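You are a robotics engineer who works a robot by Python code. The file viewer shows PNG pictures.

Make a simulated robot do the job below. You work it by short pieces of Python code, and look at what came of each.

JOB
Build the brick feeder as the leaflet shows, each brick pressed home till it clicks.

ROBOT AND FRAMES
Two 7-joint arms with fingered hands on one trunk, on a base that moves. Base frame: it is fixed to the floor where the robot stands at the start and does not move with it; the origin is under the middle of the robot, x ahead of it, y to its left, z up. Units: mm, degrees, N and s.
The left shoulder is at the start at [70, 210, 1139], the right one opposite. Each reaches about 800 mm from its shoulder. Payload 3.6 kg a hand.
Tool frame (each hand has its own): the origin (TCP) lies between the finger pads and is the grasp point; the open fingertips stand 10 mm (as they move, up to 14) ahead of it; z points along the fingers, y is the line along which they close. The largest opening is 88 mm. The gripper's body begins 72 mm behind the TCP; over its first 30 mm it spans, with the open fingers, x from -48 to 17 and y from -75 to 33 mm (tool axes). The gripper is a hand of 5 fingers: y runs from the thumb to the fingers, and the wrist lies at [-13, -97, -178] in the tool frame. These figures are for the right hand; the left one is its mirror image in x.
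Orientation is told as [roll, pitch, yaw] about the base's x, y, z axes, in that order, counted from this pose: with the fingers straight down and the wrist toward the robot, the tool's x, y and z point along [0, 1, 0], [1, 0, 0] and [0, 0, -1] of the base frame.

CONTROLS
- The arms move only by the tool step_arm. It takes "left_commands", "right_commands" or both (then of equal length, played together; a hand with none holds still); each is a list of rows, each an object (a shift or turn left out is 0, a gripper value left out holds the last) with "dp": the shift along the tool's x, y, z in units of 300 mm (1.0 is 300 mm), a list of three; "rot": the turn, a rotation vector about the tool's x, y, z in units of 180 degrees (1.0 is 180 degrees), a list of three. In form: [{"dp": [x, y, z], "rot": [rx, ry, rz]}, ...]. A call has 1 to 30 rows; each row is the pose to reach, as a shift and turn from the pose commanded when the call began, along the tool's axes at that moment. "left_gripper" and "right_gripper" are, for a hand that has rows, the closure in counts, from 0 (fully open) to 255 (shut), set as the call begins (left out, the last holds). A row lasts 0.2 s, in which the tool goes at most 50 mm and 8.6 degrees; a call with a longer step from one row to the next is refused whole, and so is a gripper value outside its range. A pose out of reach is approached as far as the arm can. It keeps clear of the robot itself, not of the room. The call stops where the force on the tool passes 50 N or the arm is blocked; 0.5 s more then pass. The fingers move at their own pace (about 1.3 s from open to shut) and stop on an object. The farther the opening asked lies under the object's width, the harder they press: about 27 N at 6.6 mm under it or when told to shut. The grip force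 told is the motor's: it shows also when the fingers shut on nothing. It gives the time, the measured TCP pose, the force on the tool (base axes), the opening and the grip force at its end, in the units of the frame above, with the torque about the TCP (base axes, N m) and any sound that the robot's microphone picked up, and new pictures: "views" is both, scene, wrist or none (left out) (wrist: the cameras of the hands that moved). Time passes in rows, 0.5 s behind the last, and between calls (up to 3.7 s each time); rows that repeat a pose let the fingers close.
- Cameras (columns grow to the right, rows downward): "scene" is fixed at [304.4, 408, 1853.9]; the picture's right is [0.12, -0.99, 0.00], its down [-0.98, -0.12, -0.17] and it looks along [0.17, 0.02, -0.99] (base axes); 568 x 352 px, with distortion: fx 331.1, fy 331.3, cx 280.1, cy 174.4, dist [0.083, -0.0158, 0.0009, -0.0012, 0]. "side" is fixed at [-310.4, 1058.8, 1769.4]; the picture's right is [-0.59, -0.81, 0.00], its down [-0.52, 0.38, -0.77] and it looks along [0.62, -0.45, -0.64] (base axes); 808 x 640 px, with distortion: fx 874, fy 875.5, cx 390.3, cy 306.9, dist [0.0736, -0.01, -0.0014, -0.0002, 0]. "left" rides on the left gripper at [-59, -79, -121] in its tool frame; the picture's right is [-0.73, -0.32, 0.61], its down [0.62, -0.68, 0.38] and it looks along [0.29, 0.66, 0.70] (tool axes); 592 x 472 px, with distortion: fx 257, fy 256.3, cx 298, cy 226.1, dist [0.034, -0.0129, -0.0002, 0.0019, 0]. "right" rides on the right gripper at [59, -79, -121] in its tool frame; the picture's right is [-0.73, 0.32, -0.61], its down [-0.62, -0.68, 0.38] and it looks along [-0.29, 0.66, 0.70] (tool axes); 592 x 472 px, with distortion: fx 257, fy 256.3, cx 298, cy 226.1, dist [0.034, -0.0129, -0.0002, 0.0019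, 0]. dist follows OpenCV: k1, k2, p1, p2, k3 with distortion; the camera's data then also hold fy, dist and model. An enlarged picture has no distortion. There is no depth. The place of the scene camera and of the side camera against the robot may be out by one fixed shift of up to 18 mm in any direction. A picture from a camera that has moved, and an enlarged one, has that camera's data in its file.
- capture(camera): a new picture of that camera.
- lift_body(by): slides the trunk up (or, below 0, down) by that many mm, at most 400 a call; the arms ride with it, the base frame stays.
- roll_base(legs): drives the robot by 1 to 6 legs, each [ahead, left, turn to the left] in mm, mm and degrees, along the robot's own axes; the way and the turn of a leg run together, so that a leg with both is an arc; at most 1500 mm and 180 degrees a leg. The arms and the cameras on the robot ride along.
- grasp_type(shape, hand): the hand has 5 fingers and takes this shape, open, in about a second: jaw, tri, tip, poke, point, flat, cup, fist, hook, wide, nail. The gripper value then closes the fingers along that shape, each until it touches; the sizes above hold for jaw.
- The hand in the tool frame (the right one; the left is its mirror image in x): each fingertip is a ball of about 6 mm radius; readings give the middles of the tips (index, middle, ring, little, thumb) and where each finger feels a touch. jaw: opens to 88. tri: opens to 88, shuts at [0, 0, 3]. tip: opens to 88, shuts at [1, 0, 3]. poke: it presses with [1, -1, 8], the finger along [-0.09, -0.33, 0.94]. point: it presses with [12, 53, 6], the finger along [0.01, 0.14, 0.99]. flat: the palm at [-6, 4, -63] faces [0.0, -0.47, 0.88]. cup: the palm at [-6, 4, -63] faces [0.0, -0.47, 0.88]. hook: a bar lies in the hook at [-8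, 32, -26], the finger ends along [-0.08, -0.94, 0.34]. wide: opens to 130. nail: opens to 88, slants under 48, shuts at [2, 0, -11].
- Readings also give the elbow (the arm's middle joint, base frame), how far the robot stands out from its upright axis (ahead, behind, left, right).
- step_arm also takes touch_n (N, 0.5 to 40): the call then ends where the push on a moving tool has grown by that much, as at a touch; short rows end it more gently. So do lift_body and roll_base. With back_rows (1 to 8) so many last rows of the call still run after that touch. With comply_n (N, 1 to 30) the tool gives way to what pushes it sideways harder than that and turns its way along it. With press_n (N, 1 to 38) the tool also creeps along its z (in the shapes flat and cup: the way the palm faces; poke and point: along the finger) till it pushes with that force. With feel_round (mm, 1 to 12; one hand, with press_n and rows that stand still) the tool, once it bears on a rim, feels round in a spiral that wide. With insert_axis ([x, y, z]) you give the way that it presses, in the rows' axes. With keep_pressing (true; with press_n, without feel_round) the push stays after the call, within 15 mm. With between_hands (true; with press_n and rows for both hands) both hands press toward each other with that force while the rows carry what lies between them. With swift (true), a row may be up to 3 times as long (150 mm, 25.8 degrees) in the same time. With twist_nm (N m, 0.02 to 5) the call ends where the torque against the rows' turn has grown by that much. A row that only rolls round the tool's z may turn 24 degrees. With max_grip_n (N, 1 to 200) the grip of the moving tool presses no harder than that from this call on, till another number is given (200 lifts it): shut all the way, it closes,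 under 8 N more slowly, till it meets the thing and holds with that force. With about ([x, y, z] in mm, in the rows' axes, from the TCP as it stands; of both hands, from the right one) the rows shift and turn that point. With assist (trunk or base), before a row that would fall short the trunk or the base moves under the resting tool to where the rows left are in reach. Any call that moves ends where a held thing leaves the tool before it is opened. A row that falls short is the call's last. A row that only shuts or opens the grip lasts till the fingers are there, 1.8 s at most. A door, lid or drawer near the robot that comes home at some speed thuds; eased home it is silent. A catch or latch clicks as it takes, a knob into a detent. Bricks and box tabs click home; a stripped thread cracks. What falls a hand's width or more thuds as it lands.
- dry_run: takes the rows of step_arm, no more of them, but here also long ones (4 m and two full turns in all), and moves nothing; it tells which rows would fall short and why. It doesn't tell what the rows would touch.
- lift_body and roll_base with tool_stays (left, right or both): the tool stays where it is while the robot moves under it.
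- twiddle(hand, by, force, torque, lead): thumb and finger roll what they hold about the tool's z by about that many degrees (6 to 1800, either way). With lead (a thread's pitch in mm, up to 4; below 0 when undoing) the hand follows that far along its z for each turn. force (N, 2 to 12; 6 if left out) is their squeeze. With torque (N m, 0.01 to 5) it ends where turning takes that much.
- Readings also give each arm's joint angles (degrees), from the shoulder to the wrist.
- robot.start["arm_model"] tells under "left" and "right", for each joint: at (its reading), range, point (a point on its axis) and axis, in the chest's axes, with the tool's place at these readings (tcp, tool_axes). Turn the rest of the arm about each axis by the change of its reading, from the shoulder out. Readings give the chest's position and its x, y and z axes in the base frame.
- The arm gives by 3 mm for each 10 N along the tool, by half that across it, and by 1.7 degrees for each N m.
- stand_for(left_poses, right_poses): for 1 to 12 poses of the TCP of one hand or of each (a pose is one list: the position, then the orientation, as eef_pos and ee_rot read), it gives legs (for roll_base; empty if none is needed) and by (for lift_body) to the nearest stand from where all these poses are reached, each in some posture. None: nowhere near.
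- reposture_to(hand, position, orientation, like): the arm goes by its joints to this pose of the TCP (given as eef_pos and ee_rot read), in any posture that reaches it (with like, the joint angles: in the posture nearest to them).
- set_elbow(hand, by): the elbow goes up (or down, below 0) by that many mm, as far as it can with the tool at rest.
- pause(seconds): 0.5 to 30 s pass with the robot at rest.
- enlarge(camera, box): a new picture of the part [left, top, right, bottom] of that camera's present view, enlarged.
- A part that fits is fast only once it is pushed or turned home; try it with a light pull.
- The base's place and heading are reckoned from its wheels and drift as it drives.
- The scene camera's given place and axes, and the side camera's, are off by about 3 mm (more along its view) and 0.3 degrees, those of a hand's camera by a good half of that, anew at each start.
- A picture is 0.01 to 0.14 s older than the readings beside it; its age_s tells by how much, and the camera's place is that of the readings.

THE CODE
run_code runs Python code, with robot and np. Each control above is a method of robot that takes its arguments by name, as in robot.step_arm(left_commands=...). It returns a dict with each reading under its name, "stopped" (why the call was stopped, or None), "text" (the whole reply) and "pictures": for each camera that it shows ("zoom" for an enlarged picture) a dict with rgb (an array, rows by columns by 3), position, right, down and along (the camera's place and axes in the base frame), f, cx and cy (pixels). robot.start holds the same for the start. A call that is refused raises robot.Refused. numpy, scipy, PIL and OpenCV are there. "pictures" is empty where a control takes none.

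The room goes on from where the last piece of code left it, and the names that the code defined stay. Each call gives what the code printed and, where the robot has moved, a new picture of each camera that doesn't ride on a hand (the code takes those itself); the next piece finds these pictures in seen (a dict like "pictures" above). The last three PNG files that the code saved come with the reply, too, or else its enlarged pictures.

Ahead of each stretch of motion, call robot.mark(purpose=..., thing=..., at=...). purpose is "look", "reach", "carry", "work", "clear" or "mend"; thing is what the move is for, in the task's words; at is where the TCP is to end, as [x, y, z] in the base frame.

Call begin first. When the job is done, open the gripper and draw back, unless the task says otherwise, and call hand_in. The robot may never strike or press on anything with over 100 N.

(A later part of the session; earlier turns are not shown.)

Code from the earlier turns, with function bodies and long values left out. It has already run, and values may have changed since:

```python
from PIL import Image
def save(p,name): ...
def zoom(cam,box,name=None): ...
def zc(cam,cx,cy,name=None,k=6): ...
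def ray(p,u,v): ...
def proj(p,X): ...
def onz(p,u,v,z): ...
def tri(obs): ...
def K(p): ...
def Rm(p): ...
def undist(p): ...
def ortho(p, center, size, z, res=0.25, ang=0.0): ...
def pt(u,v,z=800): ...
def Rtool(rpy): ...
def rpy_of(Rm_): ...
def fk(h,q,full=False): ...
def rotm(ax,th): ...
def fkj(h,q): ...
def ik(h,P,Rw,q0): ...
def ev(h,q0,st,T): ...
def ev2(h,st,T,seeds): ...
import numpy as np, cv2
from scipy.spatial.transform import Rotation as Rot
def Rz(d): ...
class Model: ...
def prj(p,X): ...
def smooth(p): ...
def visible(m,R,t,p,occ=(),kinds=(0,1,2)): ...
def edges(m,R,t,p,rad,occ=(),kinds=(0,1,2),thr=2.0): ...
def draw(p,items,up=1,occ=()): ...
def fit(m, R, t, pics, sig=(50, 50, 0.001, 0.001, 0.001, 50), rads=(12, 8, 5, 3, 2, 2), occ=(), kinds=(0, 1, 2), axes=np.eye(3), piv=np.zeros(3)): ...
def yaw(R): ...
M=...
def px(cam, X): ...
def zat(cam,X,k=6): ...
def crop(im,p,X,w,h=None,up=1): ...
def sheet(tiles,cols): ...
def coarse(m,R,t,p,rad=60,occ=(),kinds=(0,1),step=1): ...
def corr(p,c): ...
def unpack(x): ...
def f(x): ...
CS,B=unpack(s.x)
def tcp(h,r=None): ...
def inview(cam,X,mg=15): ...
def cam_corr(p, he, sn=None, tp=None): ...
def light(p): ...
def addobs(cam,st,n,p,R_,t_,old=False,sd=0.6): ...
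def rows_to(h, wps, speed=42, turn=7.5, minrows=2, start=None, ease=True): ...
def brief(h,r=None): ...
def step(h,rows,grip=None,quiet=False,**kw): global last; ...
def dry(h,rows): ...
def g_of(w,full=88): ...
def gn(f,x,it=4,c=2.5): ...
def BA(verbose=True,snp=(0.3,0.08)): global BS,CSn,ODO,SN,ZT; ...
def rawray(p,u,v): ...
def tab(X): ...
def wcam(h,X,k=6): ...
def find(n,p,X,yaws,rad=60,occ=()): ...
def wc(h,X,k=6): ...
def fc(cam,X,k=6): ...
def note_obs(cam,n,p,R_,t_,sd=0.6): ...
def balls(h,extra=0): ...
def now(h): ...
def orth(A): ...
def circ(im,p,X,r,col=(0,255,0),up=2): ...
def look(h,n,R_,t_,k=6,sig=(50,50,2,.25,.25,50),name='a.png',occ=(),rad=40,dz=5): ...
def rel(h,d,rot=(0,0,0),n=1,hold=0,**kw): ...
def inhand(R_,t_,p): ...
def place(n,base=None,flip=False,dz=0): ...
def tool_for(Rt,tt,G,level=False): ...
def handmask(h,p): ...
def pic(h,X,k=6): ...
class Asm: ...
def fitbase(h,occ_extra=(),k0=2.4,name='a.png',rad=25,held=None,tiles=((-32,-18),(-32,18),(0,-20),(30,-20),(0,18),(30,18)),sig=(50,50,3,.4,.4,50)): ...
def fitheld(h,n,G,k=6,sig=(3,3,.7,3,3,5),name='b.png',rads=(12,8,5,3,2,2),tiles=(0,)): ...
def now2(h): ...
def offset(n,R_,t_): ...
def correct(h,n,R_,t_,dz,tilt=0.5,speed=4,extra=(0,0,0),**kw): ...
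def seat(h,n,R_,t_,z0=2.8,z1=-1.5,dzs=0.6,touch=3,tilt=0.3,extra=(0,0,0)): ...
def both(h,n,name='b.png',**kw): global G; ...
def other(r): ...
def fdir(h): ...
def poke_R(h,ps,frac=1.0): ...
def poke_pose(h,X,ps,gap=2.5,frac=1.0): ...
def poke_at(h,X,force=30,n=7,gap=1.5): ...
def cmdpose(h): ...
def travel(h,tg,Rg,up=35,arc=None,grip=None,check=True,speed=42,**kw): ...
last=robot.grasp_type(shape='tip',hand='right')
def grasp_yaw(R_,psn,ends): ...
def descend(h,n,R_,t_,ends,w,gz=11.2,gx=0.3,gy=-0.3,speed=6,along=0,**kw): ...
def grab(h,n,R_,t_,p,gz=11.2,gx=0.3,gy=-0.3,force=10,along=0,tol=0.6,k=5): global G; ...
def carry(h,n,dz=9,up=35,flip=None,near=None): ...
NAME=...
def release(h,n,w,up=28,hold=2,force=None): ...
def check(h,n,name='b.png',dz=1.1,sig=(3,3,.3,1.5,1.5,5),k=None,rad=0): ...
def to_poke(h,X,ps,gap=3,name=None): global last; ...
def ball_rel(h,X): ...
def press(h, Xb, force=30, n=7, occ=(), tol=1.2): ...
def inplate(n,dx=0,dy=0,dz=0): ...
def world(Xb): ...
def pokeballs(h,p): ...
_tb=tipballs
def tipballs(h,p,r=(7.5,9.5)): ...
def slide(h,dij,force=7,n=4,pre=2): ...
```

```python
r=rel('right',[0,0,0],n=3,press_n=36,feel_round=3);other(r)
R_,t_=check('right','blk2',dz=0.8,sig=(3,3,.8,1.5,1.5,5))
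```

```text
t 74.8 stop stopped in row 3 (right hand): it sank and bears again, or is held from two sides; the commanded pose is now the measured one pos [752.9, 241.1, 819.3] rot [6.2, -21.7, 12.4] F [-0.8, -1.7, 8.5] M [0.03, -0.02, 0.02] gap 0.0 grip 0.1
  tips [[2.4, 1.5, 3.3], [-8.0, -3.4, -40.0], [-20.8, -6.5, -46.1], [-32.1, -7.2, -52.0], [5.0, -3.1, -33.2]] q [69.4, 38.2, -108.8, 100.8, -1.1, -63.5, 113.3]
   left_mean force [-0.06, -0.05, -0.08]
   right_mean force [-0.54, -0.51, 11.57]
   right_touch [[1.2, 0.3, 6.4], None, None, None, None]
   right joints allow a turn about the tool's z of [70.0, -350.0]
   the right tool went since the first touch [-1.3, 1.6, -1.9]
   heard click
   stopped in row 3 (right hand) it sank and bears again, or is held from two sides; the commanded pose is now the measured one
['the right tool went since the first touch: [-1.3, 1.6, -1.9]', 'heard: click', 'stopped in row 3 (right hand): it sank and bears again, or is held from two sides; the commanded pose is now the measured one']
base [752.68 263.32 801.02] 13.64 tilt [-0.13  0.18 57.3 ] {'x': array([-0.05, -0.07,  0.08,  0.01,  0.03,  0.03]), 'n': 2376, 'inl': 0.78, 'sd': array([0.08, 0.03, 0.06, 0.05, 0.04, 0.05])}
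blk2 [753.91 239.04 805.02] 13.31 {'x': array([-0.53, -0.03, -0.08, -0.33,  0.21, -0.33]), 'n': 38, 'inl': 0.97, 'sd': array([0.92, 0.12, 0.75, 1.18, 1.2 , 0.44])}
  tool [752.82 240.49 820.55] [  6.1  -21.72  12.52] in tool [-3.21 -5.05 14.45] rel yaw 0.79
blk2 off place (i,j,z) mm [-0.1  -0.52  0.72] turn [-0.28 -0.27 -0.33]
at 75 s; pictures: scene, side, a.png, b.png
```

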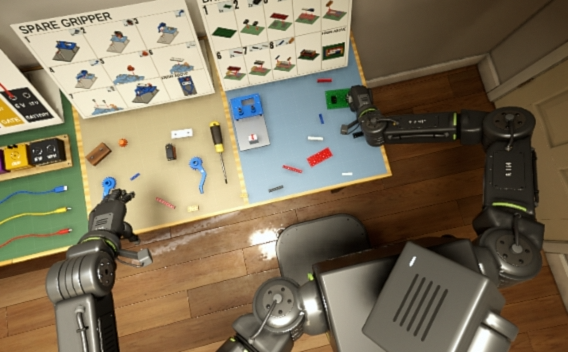

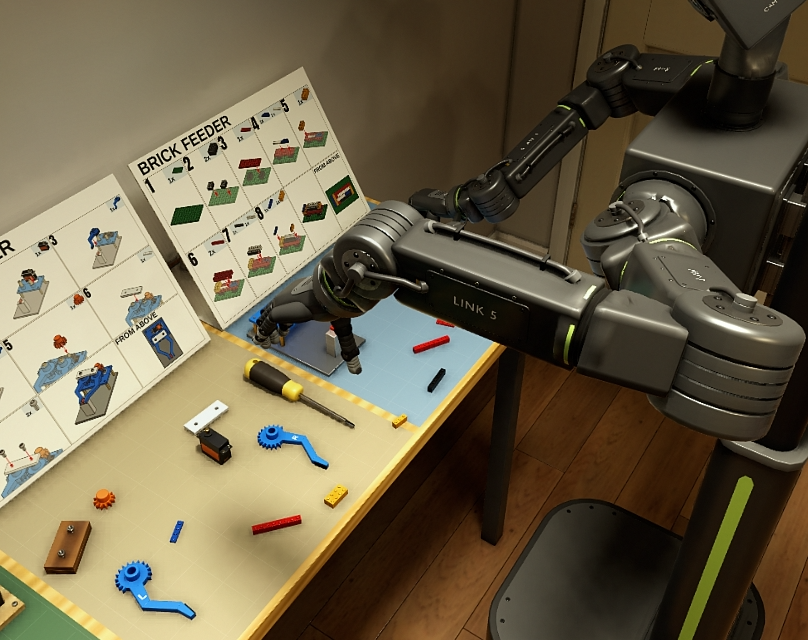

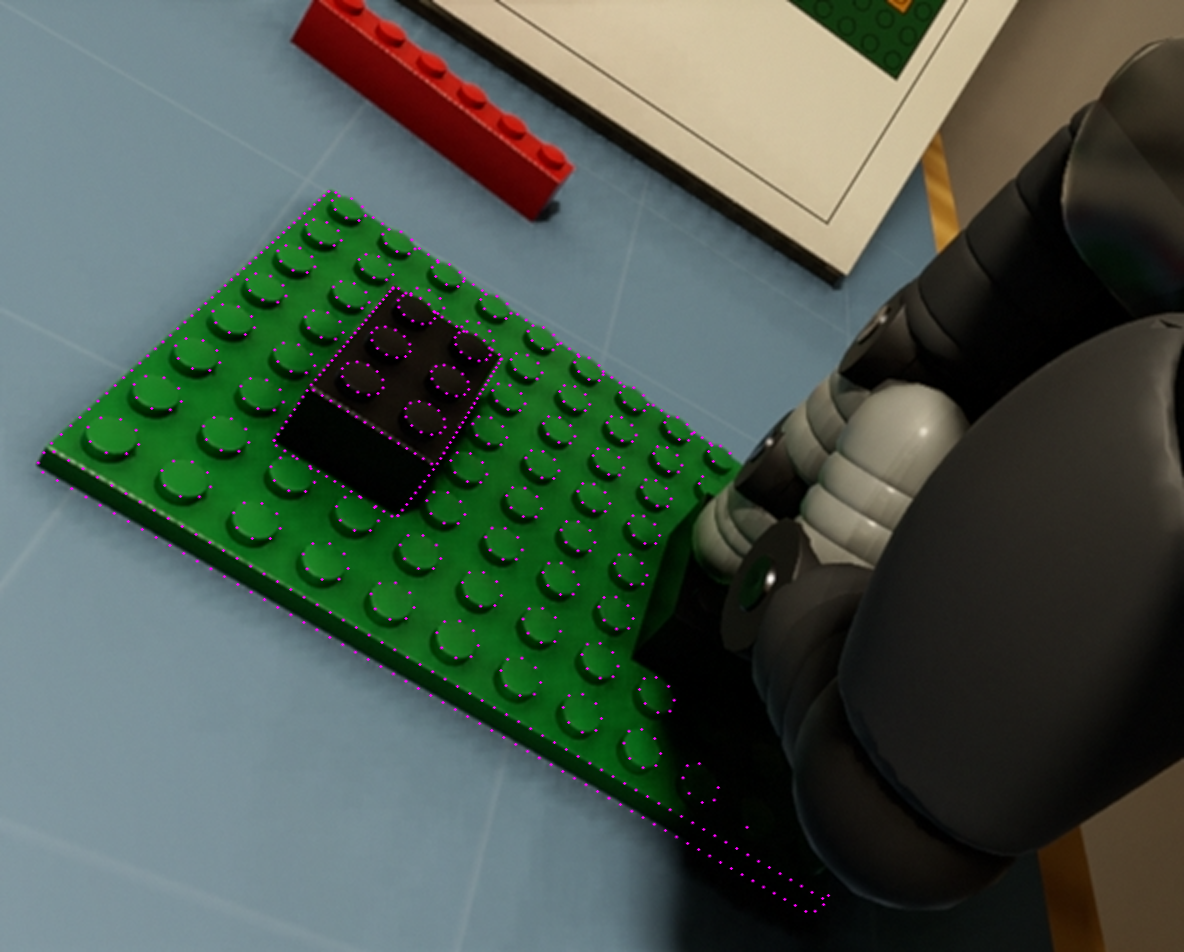

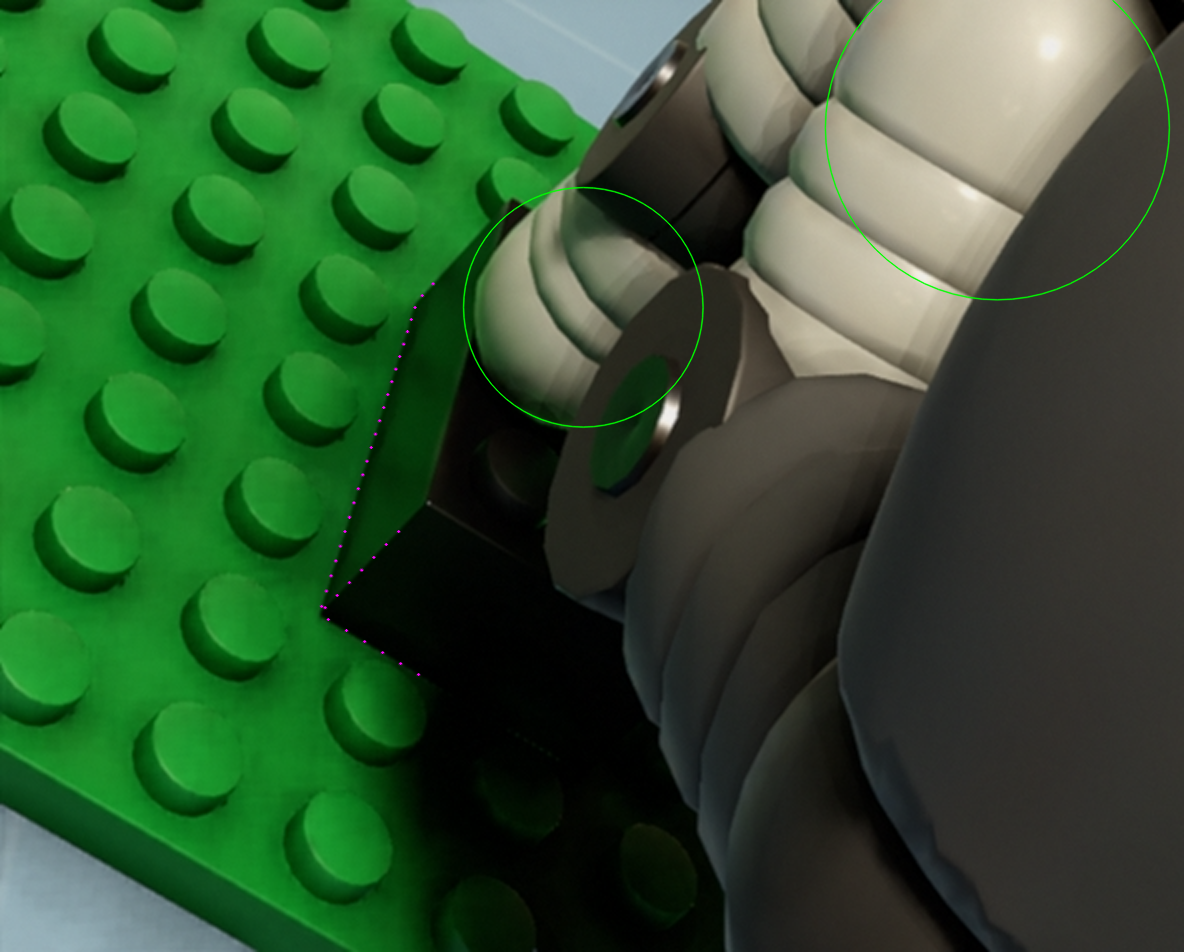

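```python
DONE=['blk1','blk2'];A=Asm(DONE)
ps_=yaw(B['red'][0])+90;print(ps_)
robot.mark(purpose='reach',thing=NAME['red'],at=(B['red'][1]+[0,0,5]).tolist())
last['right_wrist_force']=[0,0,3.0]
travel('right',B['red'][1]+[0,0,36],Rtool([0,0,ps_]),up=45)
last=robot.grasp_type(shape='nail',hand='right');brief('right')
R_,t_,p=look('right','red',*B['red'],k=2.6,rad=30)
save(robot.capture(camera='right')['pictures']['right'],'b.png')
```

```text
35.75039234201136
9 rows
t 77.2 stop None pos [547.1, 312.8, 831.3] rot [-0.1, 0.0, 35.6] F [-0.4, -1.1, -0.6] M [0.01, 0.0, -0.03] gap 0.0 grip 0.1
  tips [[2.4, 1.5, 3.3], [-8.0, -3.4, -40.0], [-20.8, -6.5, -46.1], [-32.1, -7.2, -52.0], [5.0, -3.1, -33.2]] q [77.6, 22.7, -114.3, 119.8, 25.7, -74.8, 100.5]
   right joints allow a turn about the tool's z of [90.0, -70.0]
t 78.1 stop None pos [546.8, 312.9, 831.8] rot [-0.1, 0.0, 35.6] F [-0.7, 0.8, 0.0] M [0.0, -0.03, -0.01] gap 79.1 grip 0.0
  tips [[0.1, 45.7, 2.3], [-8.0, -3.4, -40.0], [-20.8, -6.5, -46.1], [-31.2, -8.1, -51.9], [0.0, -47.4, 2.3]] q [77.6, 22.7, -114.3, 119.8, 25.8, -74.9, 100.5]
red [549.91 311.39 800.4 ] -53.89 {'x': array([-0.65, -0.55,  1.29, -0.06, -0.03,  0.36]), 'n': 393, 'inl': 0.75, 'sd': array([0.29, 0.1 , 0.47, 0.23, 0.24, 0.21])}
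  tool [547.26 313.08 832.78] [-0.22 -0.03 35.59] in tool [-2.78  1.15 32.39] rel yaw -89.48
at 80 s; pictures: scene, side, a.png, b.png
```

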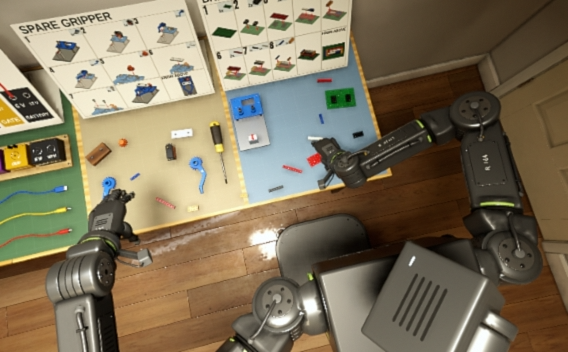

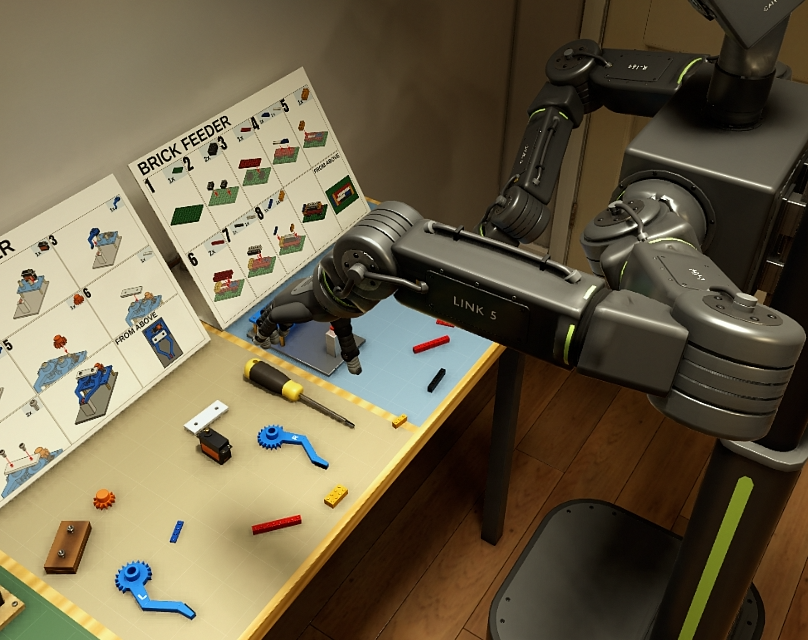

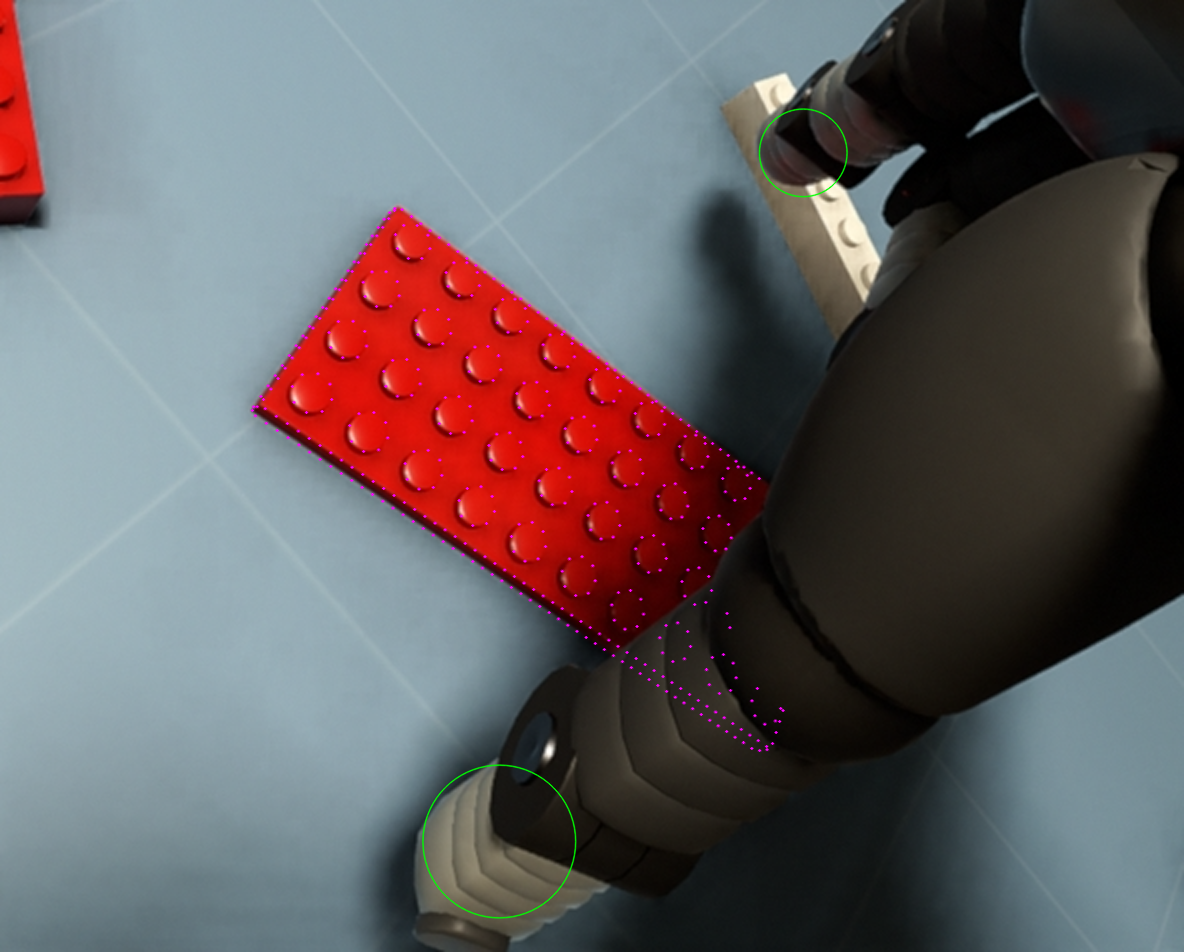

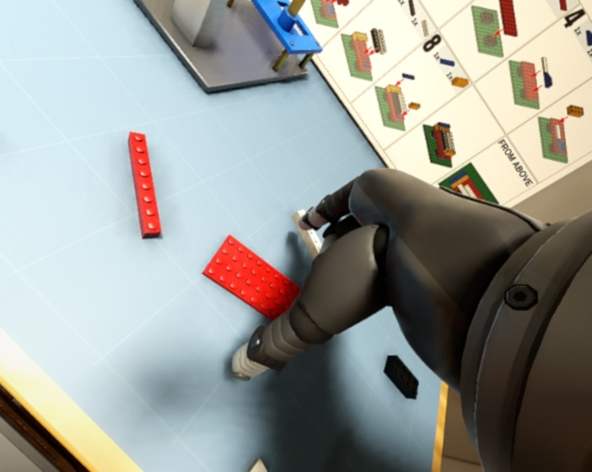

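```python
descend('right','red',R_,t_,False,42,gz=13,gx=1.0,gy=0,speed=5)
R_,t_,p=look('right','red',R_,t_,k=2.8,rad=20)
```

```text
t 83.4 stop None pos [553.4, 310.0, 813.6] rot [0.6, 0.2, 36.2] F [-0.5, 0.6, -0.3] M [0.0, 0.02, 0.04] gap 43.0 grip 0.0
  tips [[-0.1, 28.8, -11.1], [-8.0, -3.4, -40.0], [-20.8, -6.5, -46.1], [-30.9, -7.8, -52.3], [0.5, -27.6, -10.5]] q [75.6, 23.5, -115.1, 117.2, 23.6, -71.4, 99.7]
   right joints allow a turn about the tool's z of [100.0, -70.0]
red [549.17 311.02 801.08] -53.92 {'x': array([-0.03, -0.65,  0.68, -0.05, -0.02, -0.02]), 'n': 332, 'inl': 0.69, 'sd': array([0.26, 0.1 , 0.41, 0.23, 0.23, 0.22])}
  tool [553.07 311.01 814.88] [ 0.4   0.23 36.17] in tool [ 2.22 -3.09 13.83] rel yaw -90.09
at 83 s; pictures: scene, side, a.png
```

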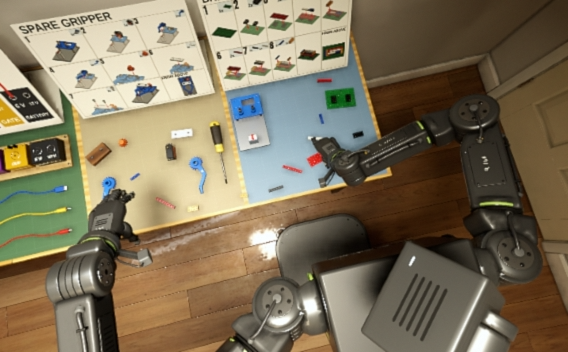

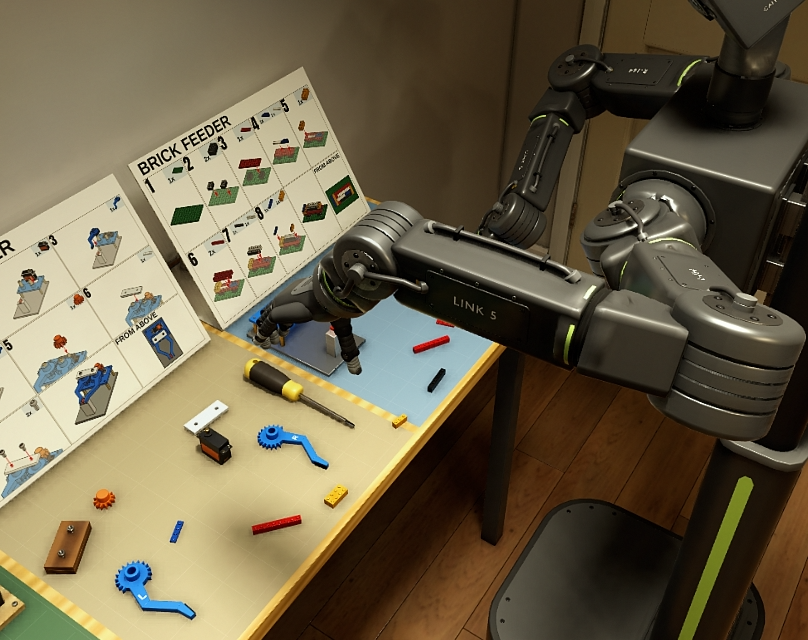

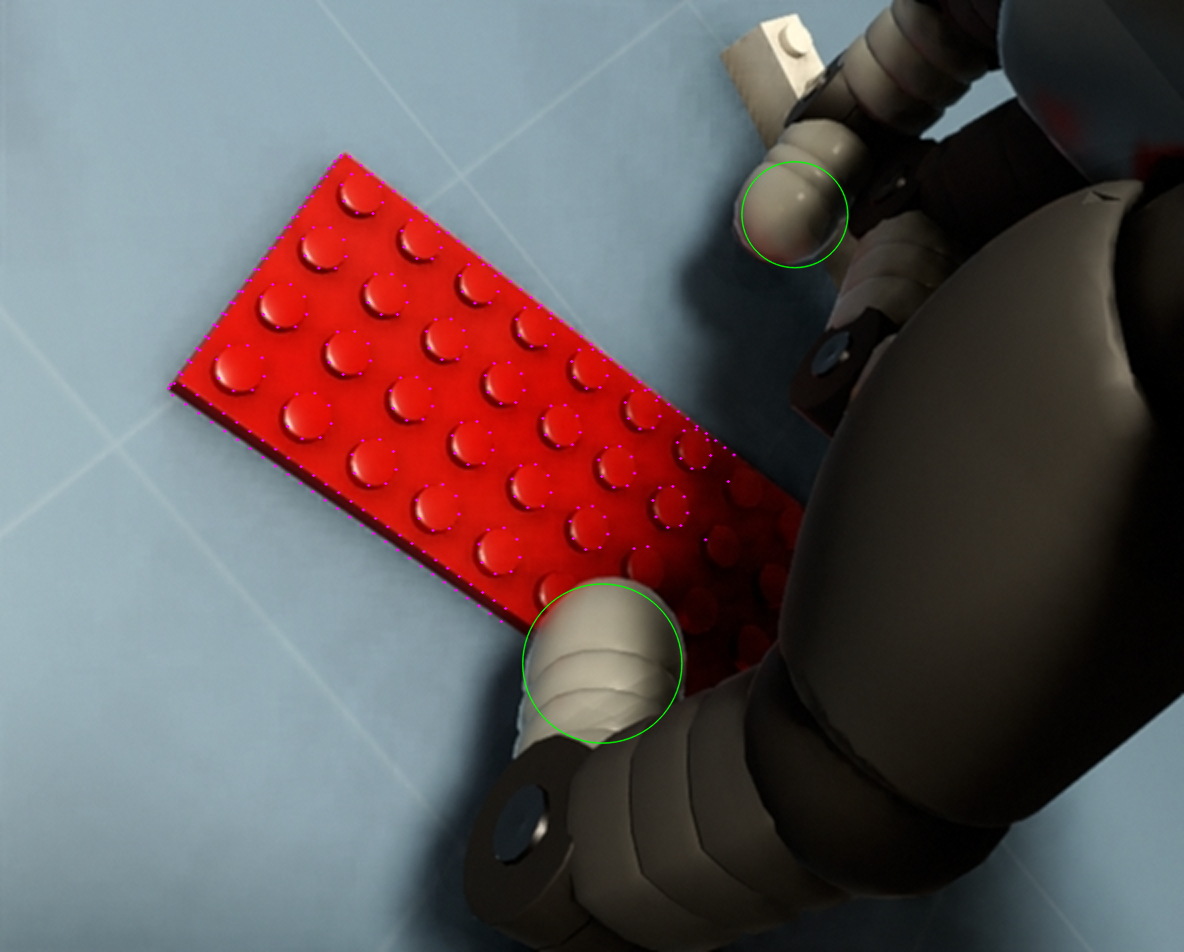

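```python
def nail_down(h,R_,t_,p,zs=0.5,along=0):
    Rn,tn=p['tool'];tp=np.array(last[h+'_fingertips']);mid=(tp[0]+tp[4])/2+[0,0.4,0]
    e=Rn.T@(t_+R_@np.array([along,0,0.])-tn)-[mid[0],mid[1],zs]
    rel(h,e,n=3,quiet=True)
nail_down('right',R_,t_,p)
rel('right',[0,0,0],n=3,press_n=3)
R_,t_,p=look('right','red',R_,t_,k=2.8,rad=20)
```

```text
t 85.3 stop None pos [550.2, 308.8, 799.0] rot [0.6, 0.3, 36.2] F [0.2, 0.7, 0.4] M [0.0, 0.01, -0.05] gap 42.2 grip 0.0
  tips [[0.4, 27.2, -11.1], [-8.0, -3.4, -40.0], [-20.8, -6.5, -46.1], [-30.9, -7.8, -52.3], [0.5, -27.6, -10.5]] q [73.5, 23.2, -115.8, 115.8, 21.3, -70.9, 100.3]
   left_mean force [0.08, -0.47, 0.22]
   right_mean force [-0.05, 0.02, -0.17]
   right joints allow a turn about the tool's z of [90.0, -70.0]
red [549.6  311.69 800.49] -54.04 {'x': array([ 0.18, -0.36, -0.6 , -0.06, -0.01, -0.13]), 'n': 313, 'inl': 0.7, 'sd': array([0.29, 0.12, 0.4 , 0.23, 0.23, 0.24])}
  tool [550.32 310.09 799.07] [ 0.42  0.29 36.06] in tool [ 1.72  0.35 -1.4 ] rel yaw -90.11
at 85 s; pictures: scene, side, a.png
```

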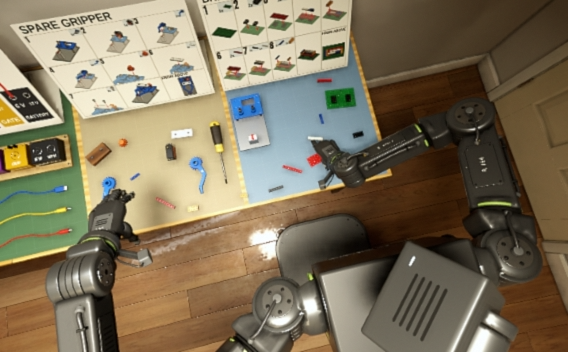

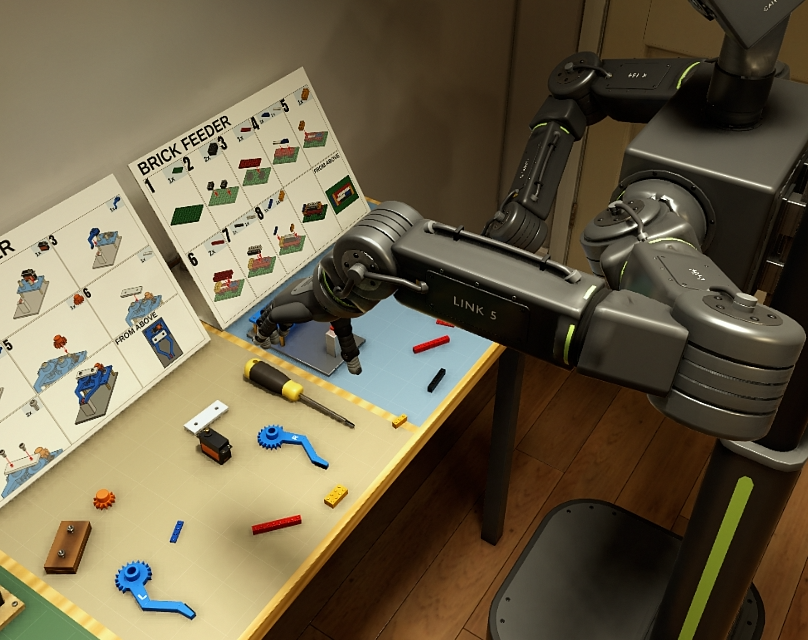

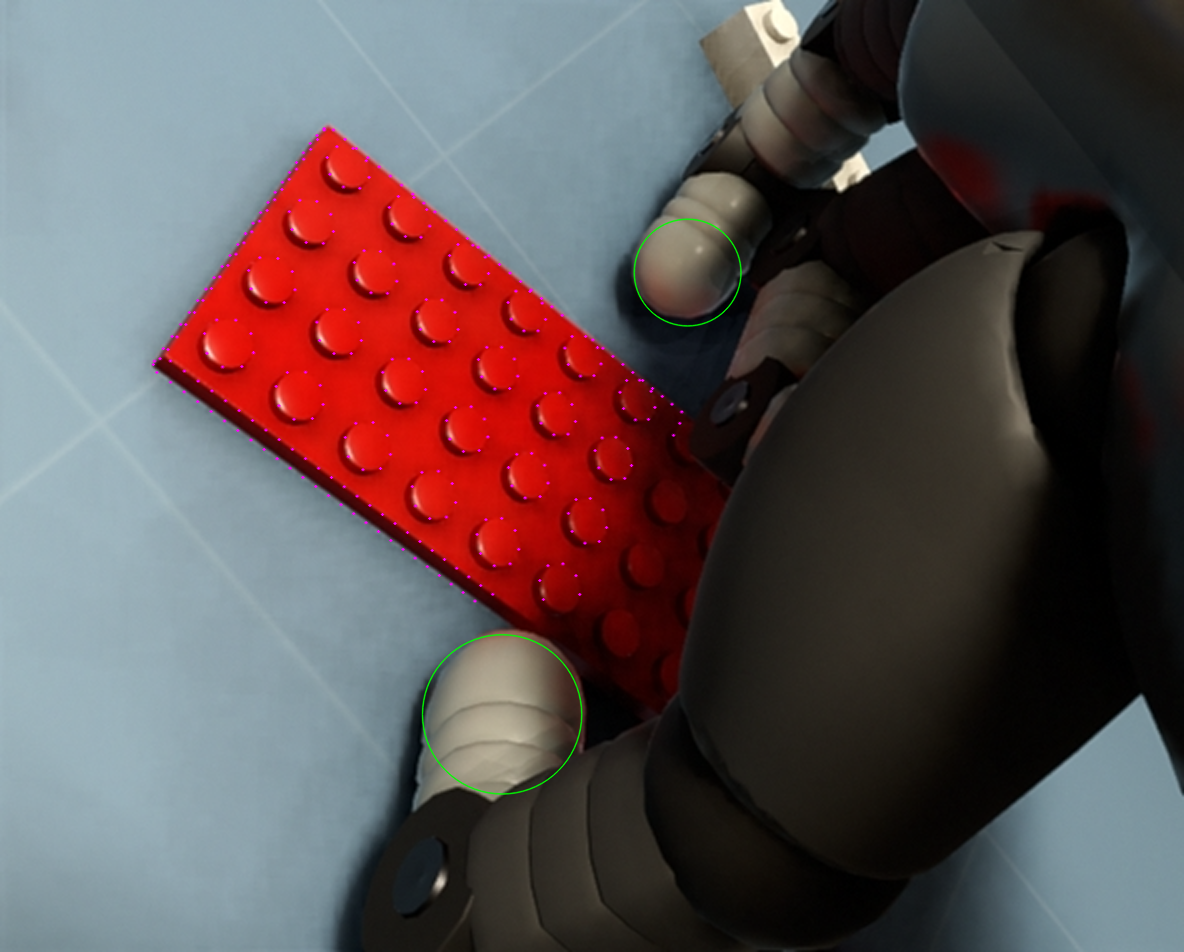

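```python
rel('right',[1.0,0,0],n=1,hold=4,press_n=3)
R_,t_,p=look('right','red',R_,t_,k=2.8,rad=20,name=None)
if last['right_wrist_force'][2]>1.5:
    rel('right',[0,0,0],n=5,press_n=3,grip=255,max_grip_n=5)
    R_,t_,p=look('right','red',R_,t_,k=2.8,rad=20,sig=(50,50,2,3,3,50))
```

```text
t 86.5 stop None pos [549.0, 310.8, 795.8] rot [0.6, 0.2, 36.2] F [-0.8, -1.3, 3.4] M [0.02, -0.02, -0.01] gap 42.2 grip 0.0
  tips [[1.0, 26.7, -10.7], [-8.0, -3.4, -40.0], [-20.8, -6.5, -46.1], [-30.9, -7.8, -52.3], [0.5, -27.6, -10.5]] q [73.0, 22.8, -115.9, 115.1, 20.9, -70.8, 100.4]
   left_mean force [-0.06, -0.04, -0.24]
   right_mean force [-0.08, 0.23, 1.2]
   right_touch [[2.7, 24.5, -4.3], None, None, None, [-3.3, -23.8, -3.8]]
   right joints allow a turn about the tool's z of [90.0, -360.0]
red [550.4  311.9  800.65] -54.08 {'x': array([-0.36, -0.31,  0.16, -0.01, -0.04, -0.04]), 'n': 300, 'inl': 0.66, 'sd': array([0.3 , 0.12, 0.41, 0.23, 0.23, 0.25])}
  tool [550.25 311.57 796.05] [ 0.51  0.1  36.11] in tool [ 0.21  0.31 -4.6 ] rel yaw -90.19
t 88.1 stop None pos [548.3, 309.5, 796.3] rot [0.7, 0.2, 36.2] F [-1.5, -1.3, 5.3] M [-0.03, 0.01, 0.03] gap 25.4 grip 5.2
  tips [[1.9, 15.3, -10.8], [-7.8, -3.7, -41.6], [-21.1, -6.2, -46.1], [-30.7, -7.1, -53.6], [-0.7, -23.8, -11.3]] q [73.0, 22.9, -115.8, 115.3, 20.9, -70.8, 100.3]
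   left_mean force [-0.01, 0.1, 0.01]
   right_mean force [0.63, 0.17, 3.5]
   right_touch [[0.2, 12.2, -5.9], None, None, None, [-0.4, -19.5, -5.6]]
   right joints allow a turn about the tool's z of [90.0, -360.0]
red [544.28 308.27 800.85] -52.14 {'x': array([ 0.77, -1.51,  0.2 , -0.24, -0.31,  1.94]), 'n': 274, 'inl': 0.7, 'sd': array([0.39, 0.15, 0.54, 0.56, 0.63, 0.34])}
  tool [547.67 310.63 796.94] [ 0.54  0.29 36.2 ] in tool [ 0.14 -4.15 -3.89] rel yaw -88.33
at 88 s; pictures: scene, side, a.png
```

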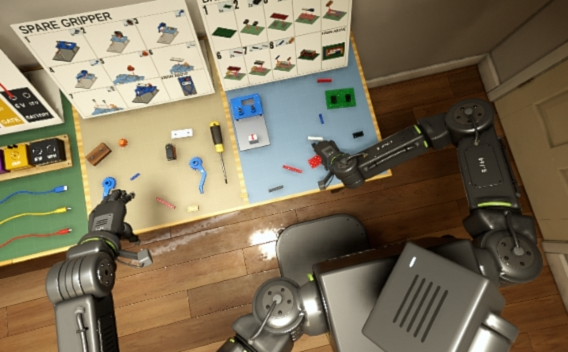

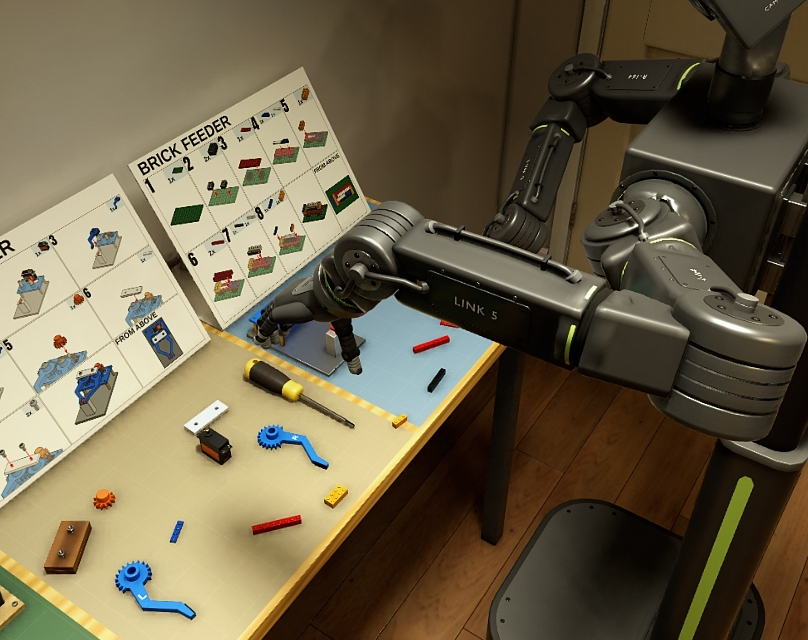

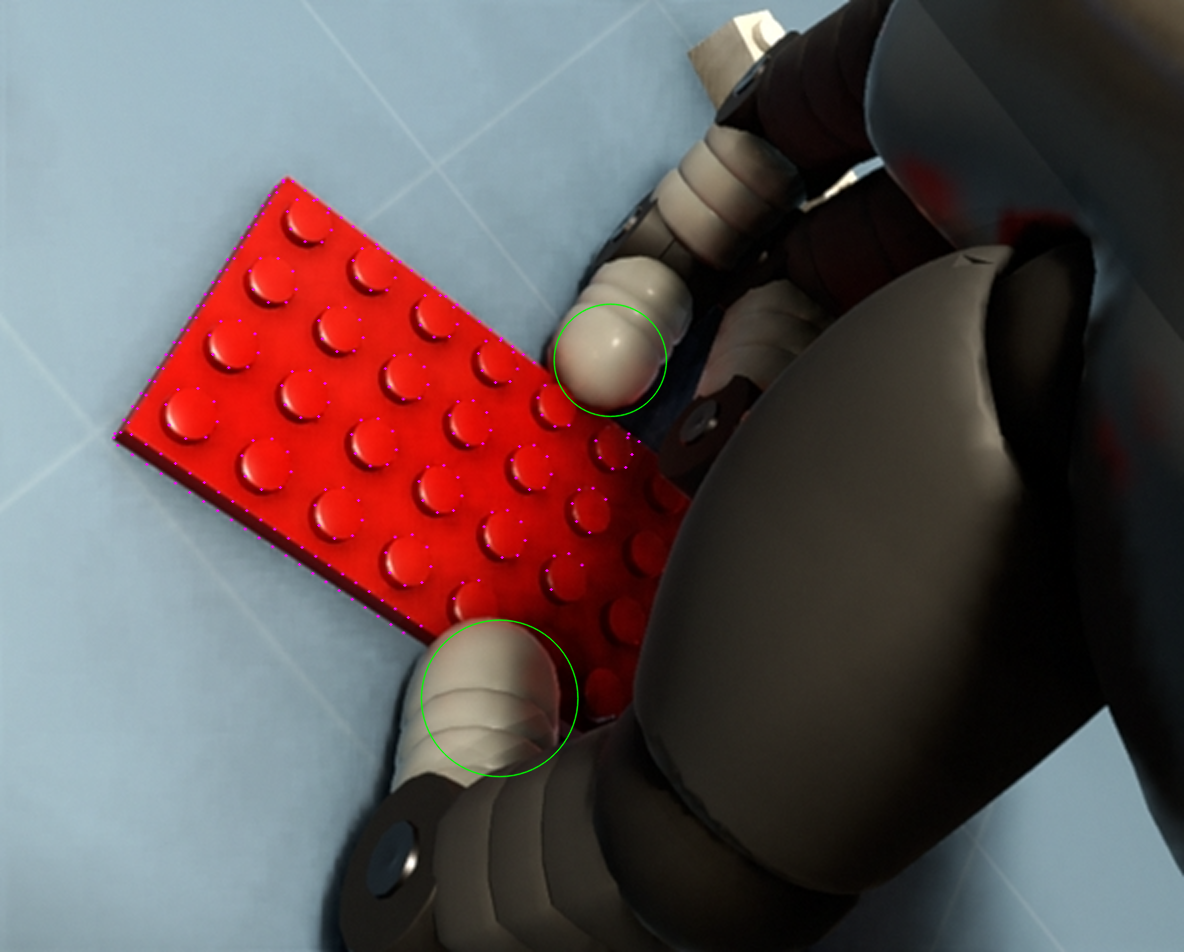

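```python
G=inhand(R_,t_,p);G=(G[0],np.array([0.1,-2,-4.2]))
def carry(h,n,dz=9,up=35,flip=None,near=None,slow=False):
    Rn,tn=cmdpose(h);c=[]
    for fl in(0,1):
        Rt,tt=place(n,flip=fl,dz=dz);Rg,tg=tool_for(Rt,tt,G,True);c.append((abs((rpy_of(Rg)[2]-near+180)%360-180),fl,Rg,tg))
    _,fl,Rg,tg=min(c,key=lambda v:v[0]) if flip is None else c[flip];print('to',tg,rpy_of(Rg),'flip',fl)
    robot.mark(purpose='carry',thing=NAME[n],at=(tg-[0,0,dz]).tolist())
    pre=[4,11,19] if slow else [5]
    zc_=max(tg[2]+12,tn[2]+up);d=(tg-tn)*[1,1,0];t1=tn+[0,0,pre[-1]]
    def sl(s_): return Rot.from_rotvec(Rot.from_matrix(Rg@Rn.T).as_rotvec()*s_).as_matrix()@Rn
    wps=[(tn+[0,0,max(up*.7,pre[-1]+5)],Rn),(np.r_[(tn+.2*d)[:2],zc_],sl(.2)),(np.r_[(tn+.85*d)[:2],zc_],sl(.87)),(tg,Rg)]
    rows=rows_to(h,wps,start=(Rn,t1),speed=30 if slow else 36)
    off=Rn.T@[0,0,pre[-1]]/300
    rows=[dict(dp=(Rn.T@[0,0,z]/300).tolist()) for z in pre]+[dict(dp=(np.array(w['dp'])+off).tolist(),rot=w['rot']) for w in rows]
    d_=robot.dry_run(**{h+'_commands':rows})['text']
    if not d_.startswith('every row'): print(d_);raise RuntimeError('out of reach')
    print(len(rows),'rows');return step(h,rows)
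carry('right','red',near=14,slow=True,dz=10)
save(pic('right',world([0,0,15]),2.2),'a.png')
```

```text
to [754.6  263.7  819.62] [ 0.    0.   11.98] flip 0
12 rows
t 91.3 stop None pos [755.8, 261.5, 820.0] rot [0.0, -0.3, 12.1] F [-0.8, -0.4, 0.1] M [0.01, 0.0, -0.01] gap 25.4 grip 4.7
  tips [[1.9, 15.3, -10.8], [-7.8, -1.6, -48.5], [-20.9, -4.7, -54.6], [-29.7, -6.7, -59.3], [-0.7, -23.8, -11.3]] q [78.5, 29.7, -109.1, 89.6, 37.4, -60.3, 92.3]
   right_touch [[-2.1, 12.1, -5.1], None, None, None, [-3.9, -19.6, -5.1]]
   right joints allow a turn about the tool's z of [80.0, -50.0]
at 91 s; pictures: scene, side, a.png
```

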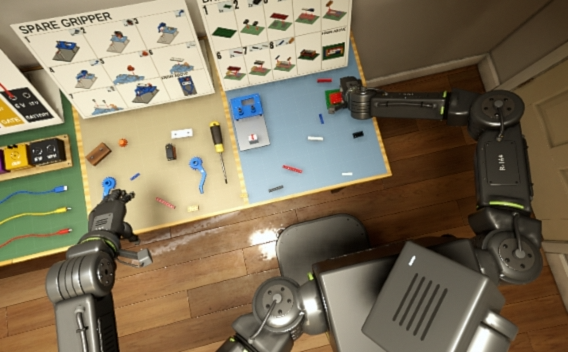

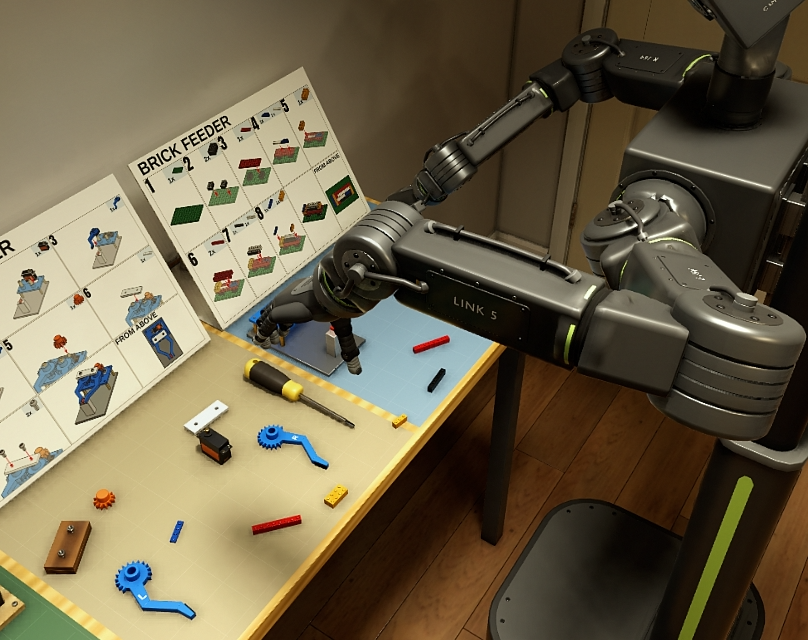

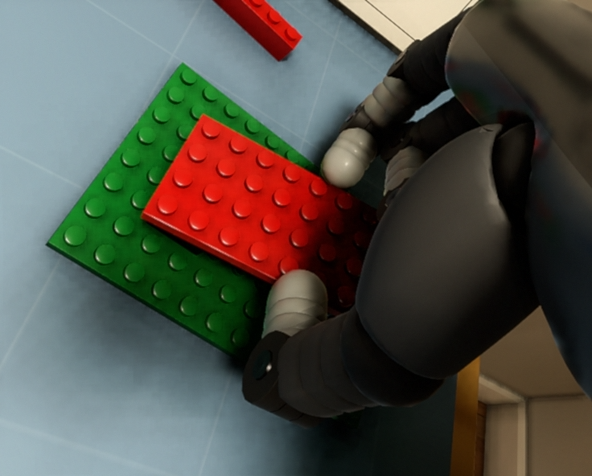

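```python
def nailballs(h,p):
    Rn,tn=p['tool'];sx=1 if h=='right' else -1;tp=np.array(last[h+'_fingertips'])
    o=[('ball',tn+Rn@(tp[0]+[0,s_,-.3*s_]),7.5) for s_ in(0,5,10,15,20)]
    o+=[('ball',tn+Rn@(tp[4]+[0,-s_,-.25*s_]),9+.08*s_) for s_ in(0,5,10,15,20)]
    o+=[('ball',tn+Rn@(tp[4]+[0,-20,-5-s_]),12+.1*s_) for s_ in(5,10,15,20,25,30)]
    o+=[('ball',tn+Rn@np.array([-9*sx,y,z]),9) for y,z in((8,-25),(14,-22),(20,-22))]
    return o
def tipballs(h,p,r=(7.5,9.5)):
    s_=last[h+'_shape']
    if s_=='poke': return pokeballs(h,p)
    if s_=='nail' and last[h+'_finger_gap']<50: return nailballs(h,p)
    return _tb(h,p,r)
def fitheld(h,n,G,k=6,sig=(3,3,.7,3,3,5),name='b.png',rads=(12,8,5,3,2,2),tiles=(0,),pre=0):
    Rn,tn=now2(h);R_,t_=Rn@G[0],tn+Rn@G[1];piv=np.array([0,0,M[n].h*.7])
    if pre:
        p=pic(h,t_,pre);oc=tipballs(h,p);t_,s_=coarse(M[n],R_,t_,p,rad=25,occ=oc,kinds=(0,1,2))
        R_,t_,inf=fit(M[n],R_,t_,[p],occ=oc,sig=(5,5,1,3,5,5),rads=(10,8,6,4,3,2),axes=Rn,piv=piv)
    ps=[pic(h,t_+R_@np.array([x,0,M[n].h*.6]),k) for x in tiles];p=ps[0];oc=tipballs(h,p)
    R_,t_,inf=fit(M[n],R_,t_,ps,occ=oc,sig=sig,rads=rads,axes=Rn,piv=piv);G2=inhand(R_,t_,p)
    print(n,'in hand',G2[1],'tilt in tool',G2[0][:,2]*57.3,inf)
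    if name: Image.fromarray(np.hstack([draw(q,[(M[n],R_,t_)],2 if len(ps)==1 else 1.4,occ=oc) for q in ps])).save(name)
    return G2,R_,t_
G,R_,t_=fitheld('right','red',G,k=5,pre=2.4,tiles=(-26,-3),sig=(3,3,1.5,3,3,5),rads=(6,4,3,2,2))
Rb,tb,p0=fitbase('right',held=('red',G),tiles=((-36,-18),(-36,18),(-10,-24)));offset('red',R_,t_)
```

```text
red in hand [-0.48 -4.05 -3.51] tilt in tool [ 12.3   -0.16 -55.96] {'x': array([-0.25,  0.36,  0.48,  0.19, -0.47,  0.16]), 'n': 470, 'inl': 0.67, 'sd': array([0.07, 0.15, 0.25, 0.27, 0.35, 0.17])}
base [755.51 264.57 800.29] 13.63 tilt [-0.06  0.3  57.3 ] {'x': array([ 0.01, -0.11,  0.1 , -0.06,  0.04, -0.02]), 'n': 700, 'inl': 0.7, 'sd': array([0.11, 0.04, 0.21, 0.2 , 0.15, 0.08])}
red off place (i,j,z) mm [ 3.16 -3.62  9.95] turn [  0.   -12.22   1.43]
at 91 s; pictures: b.png, a.png
```

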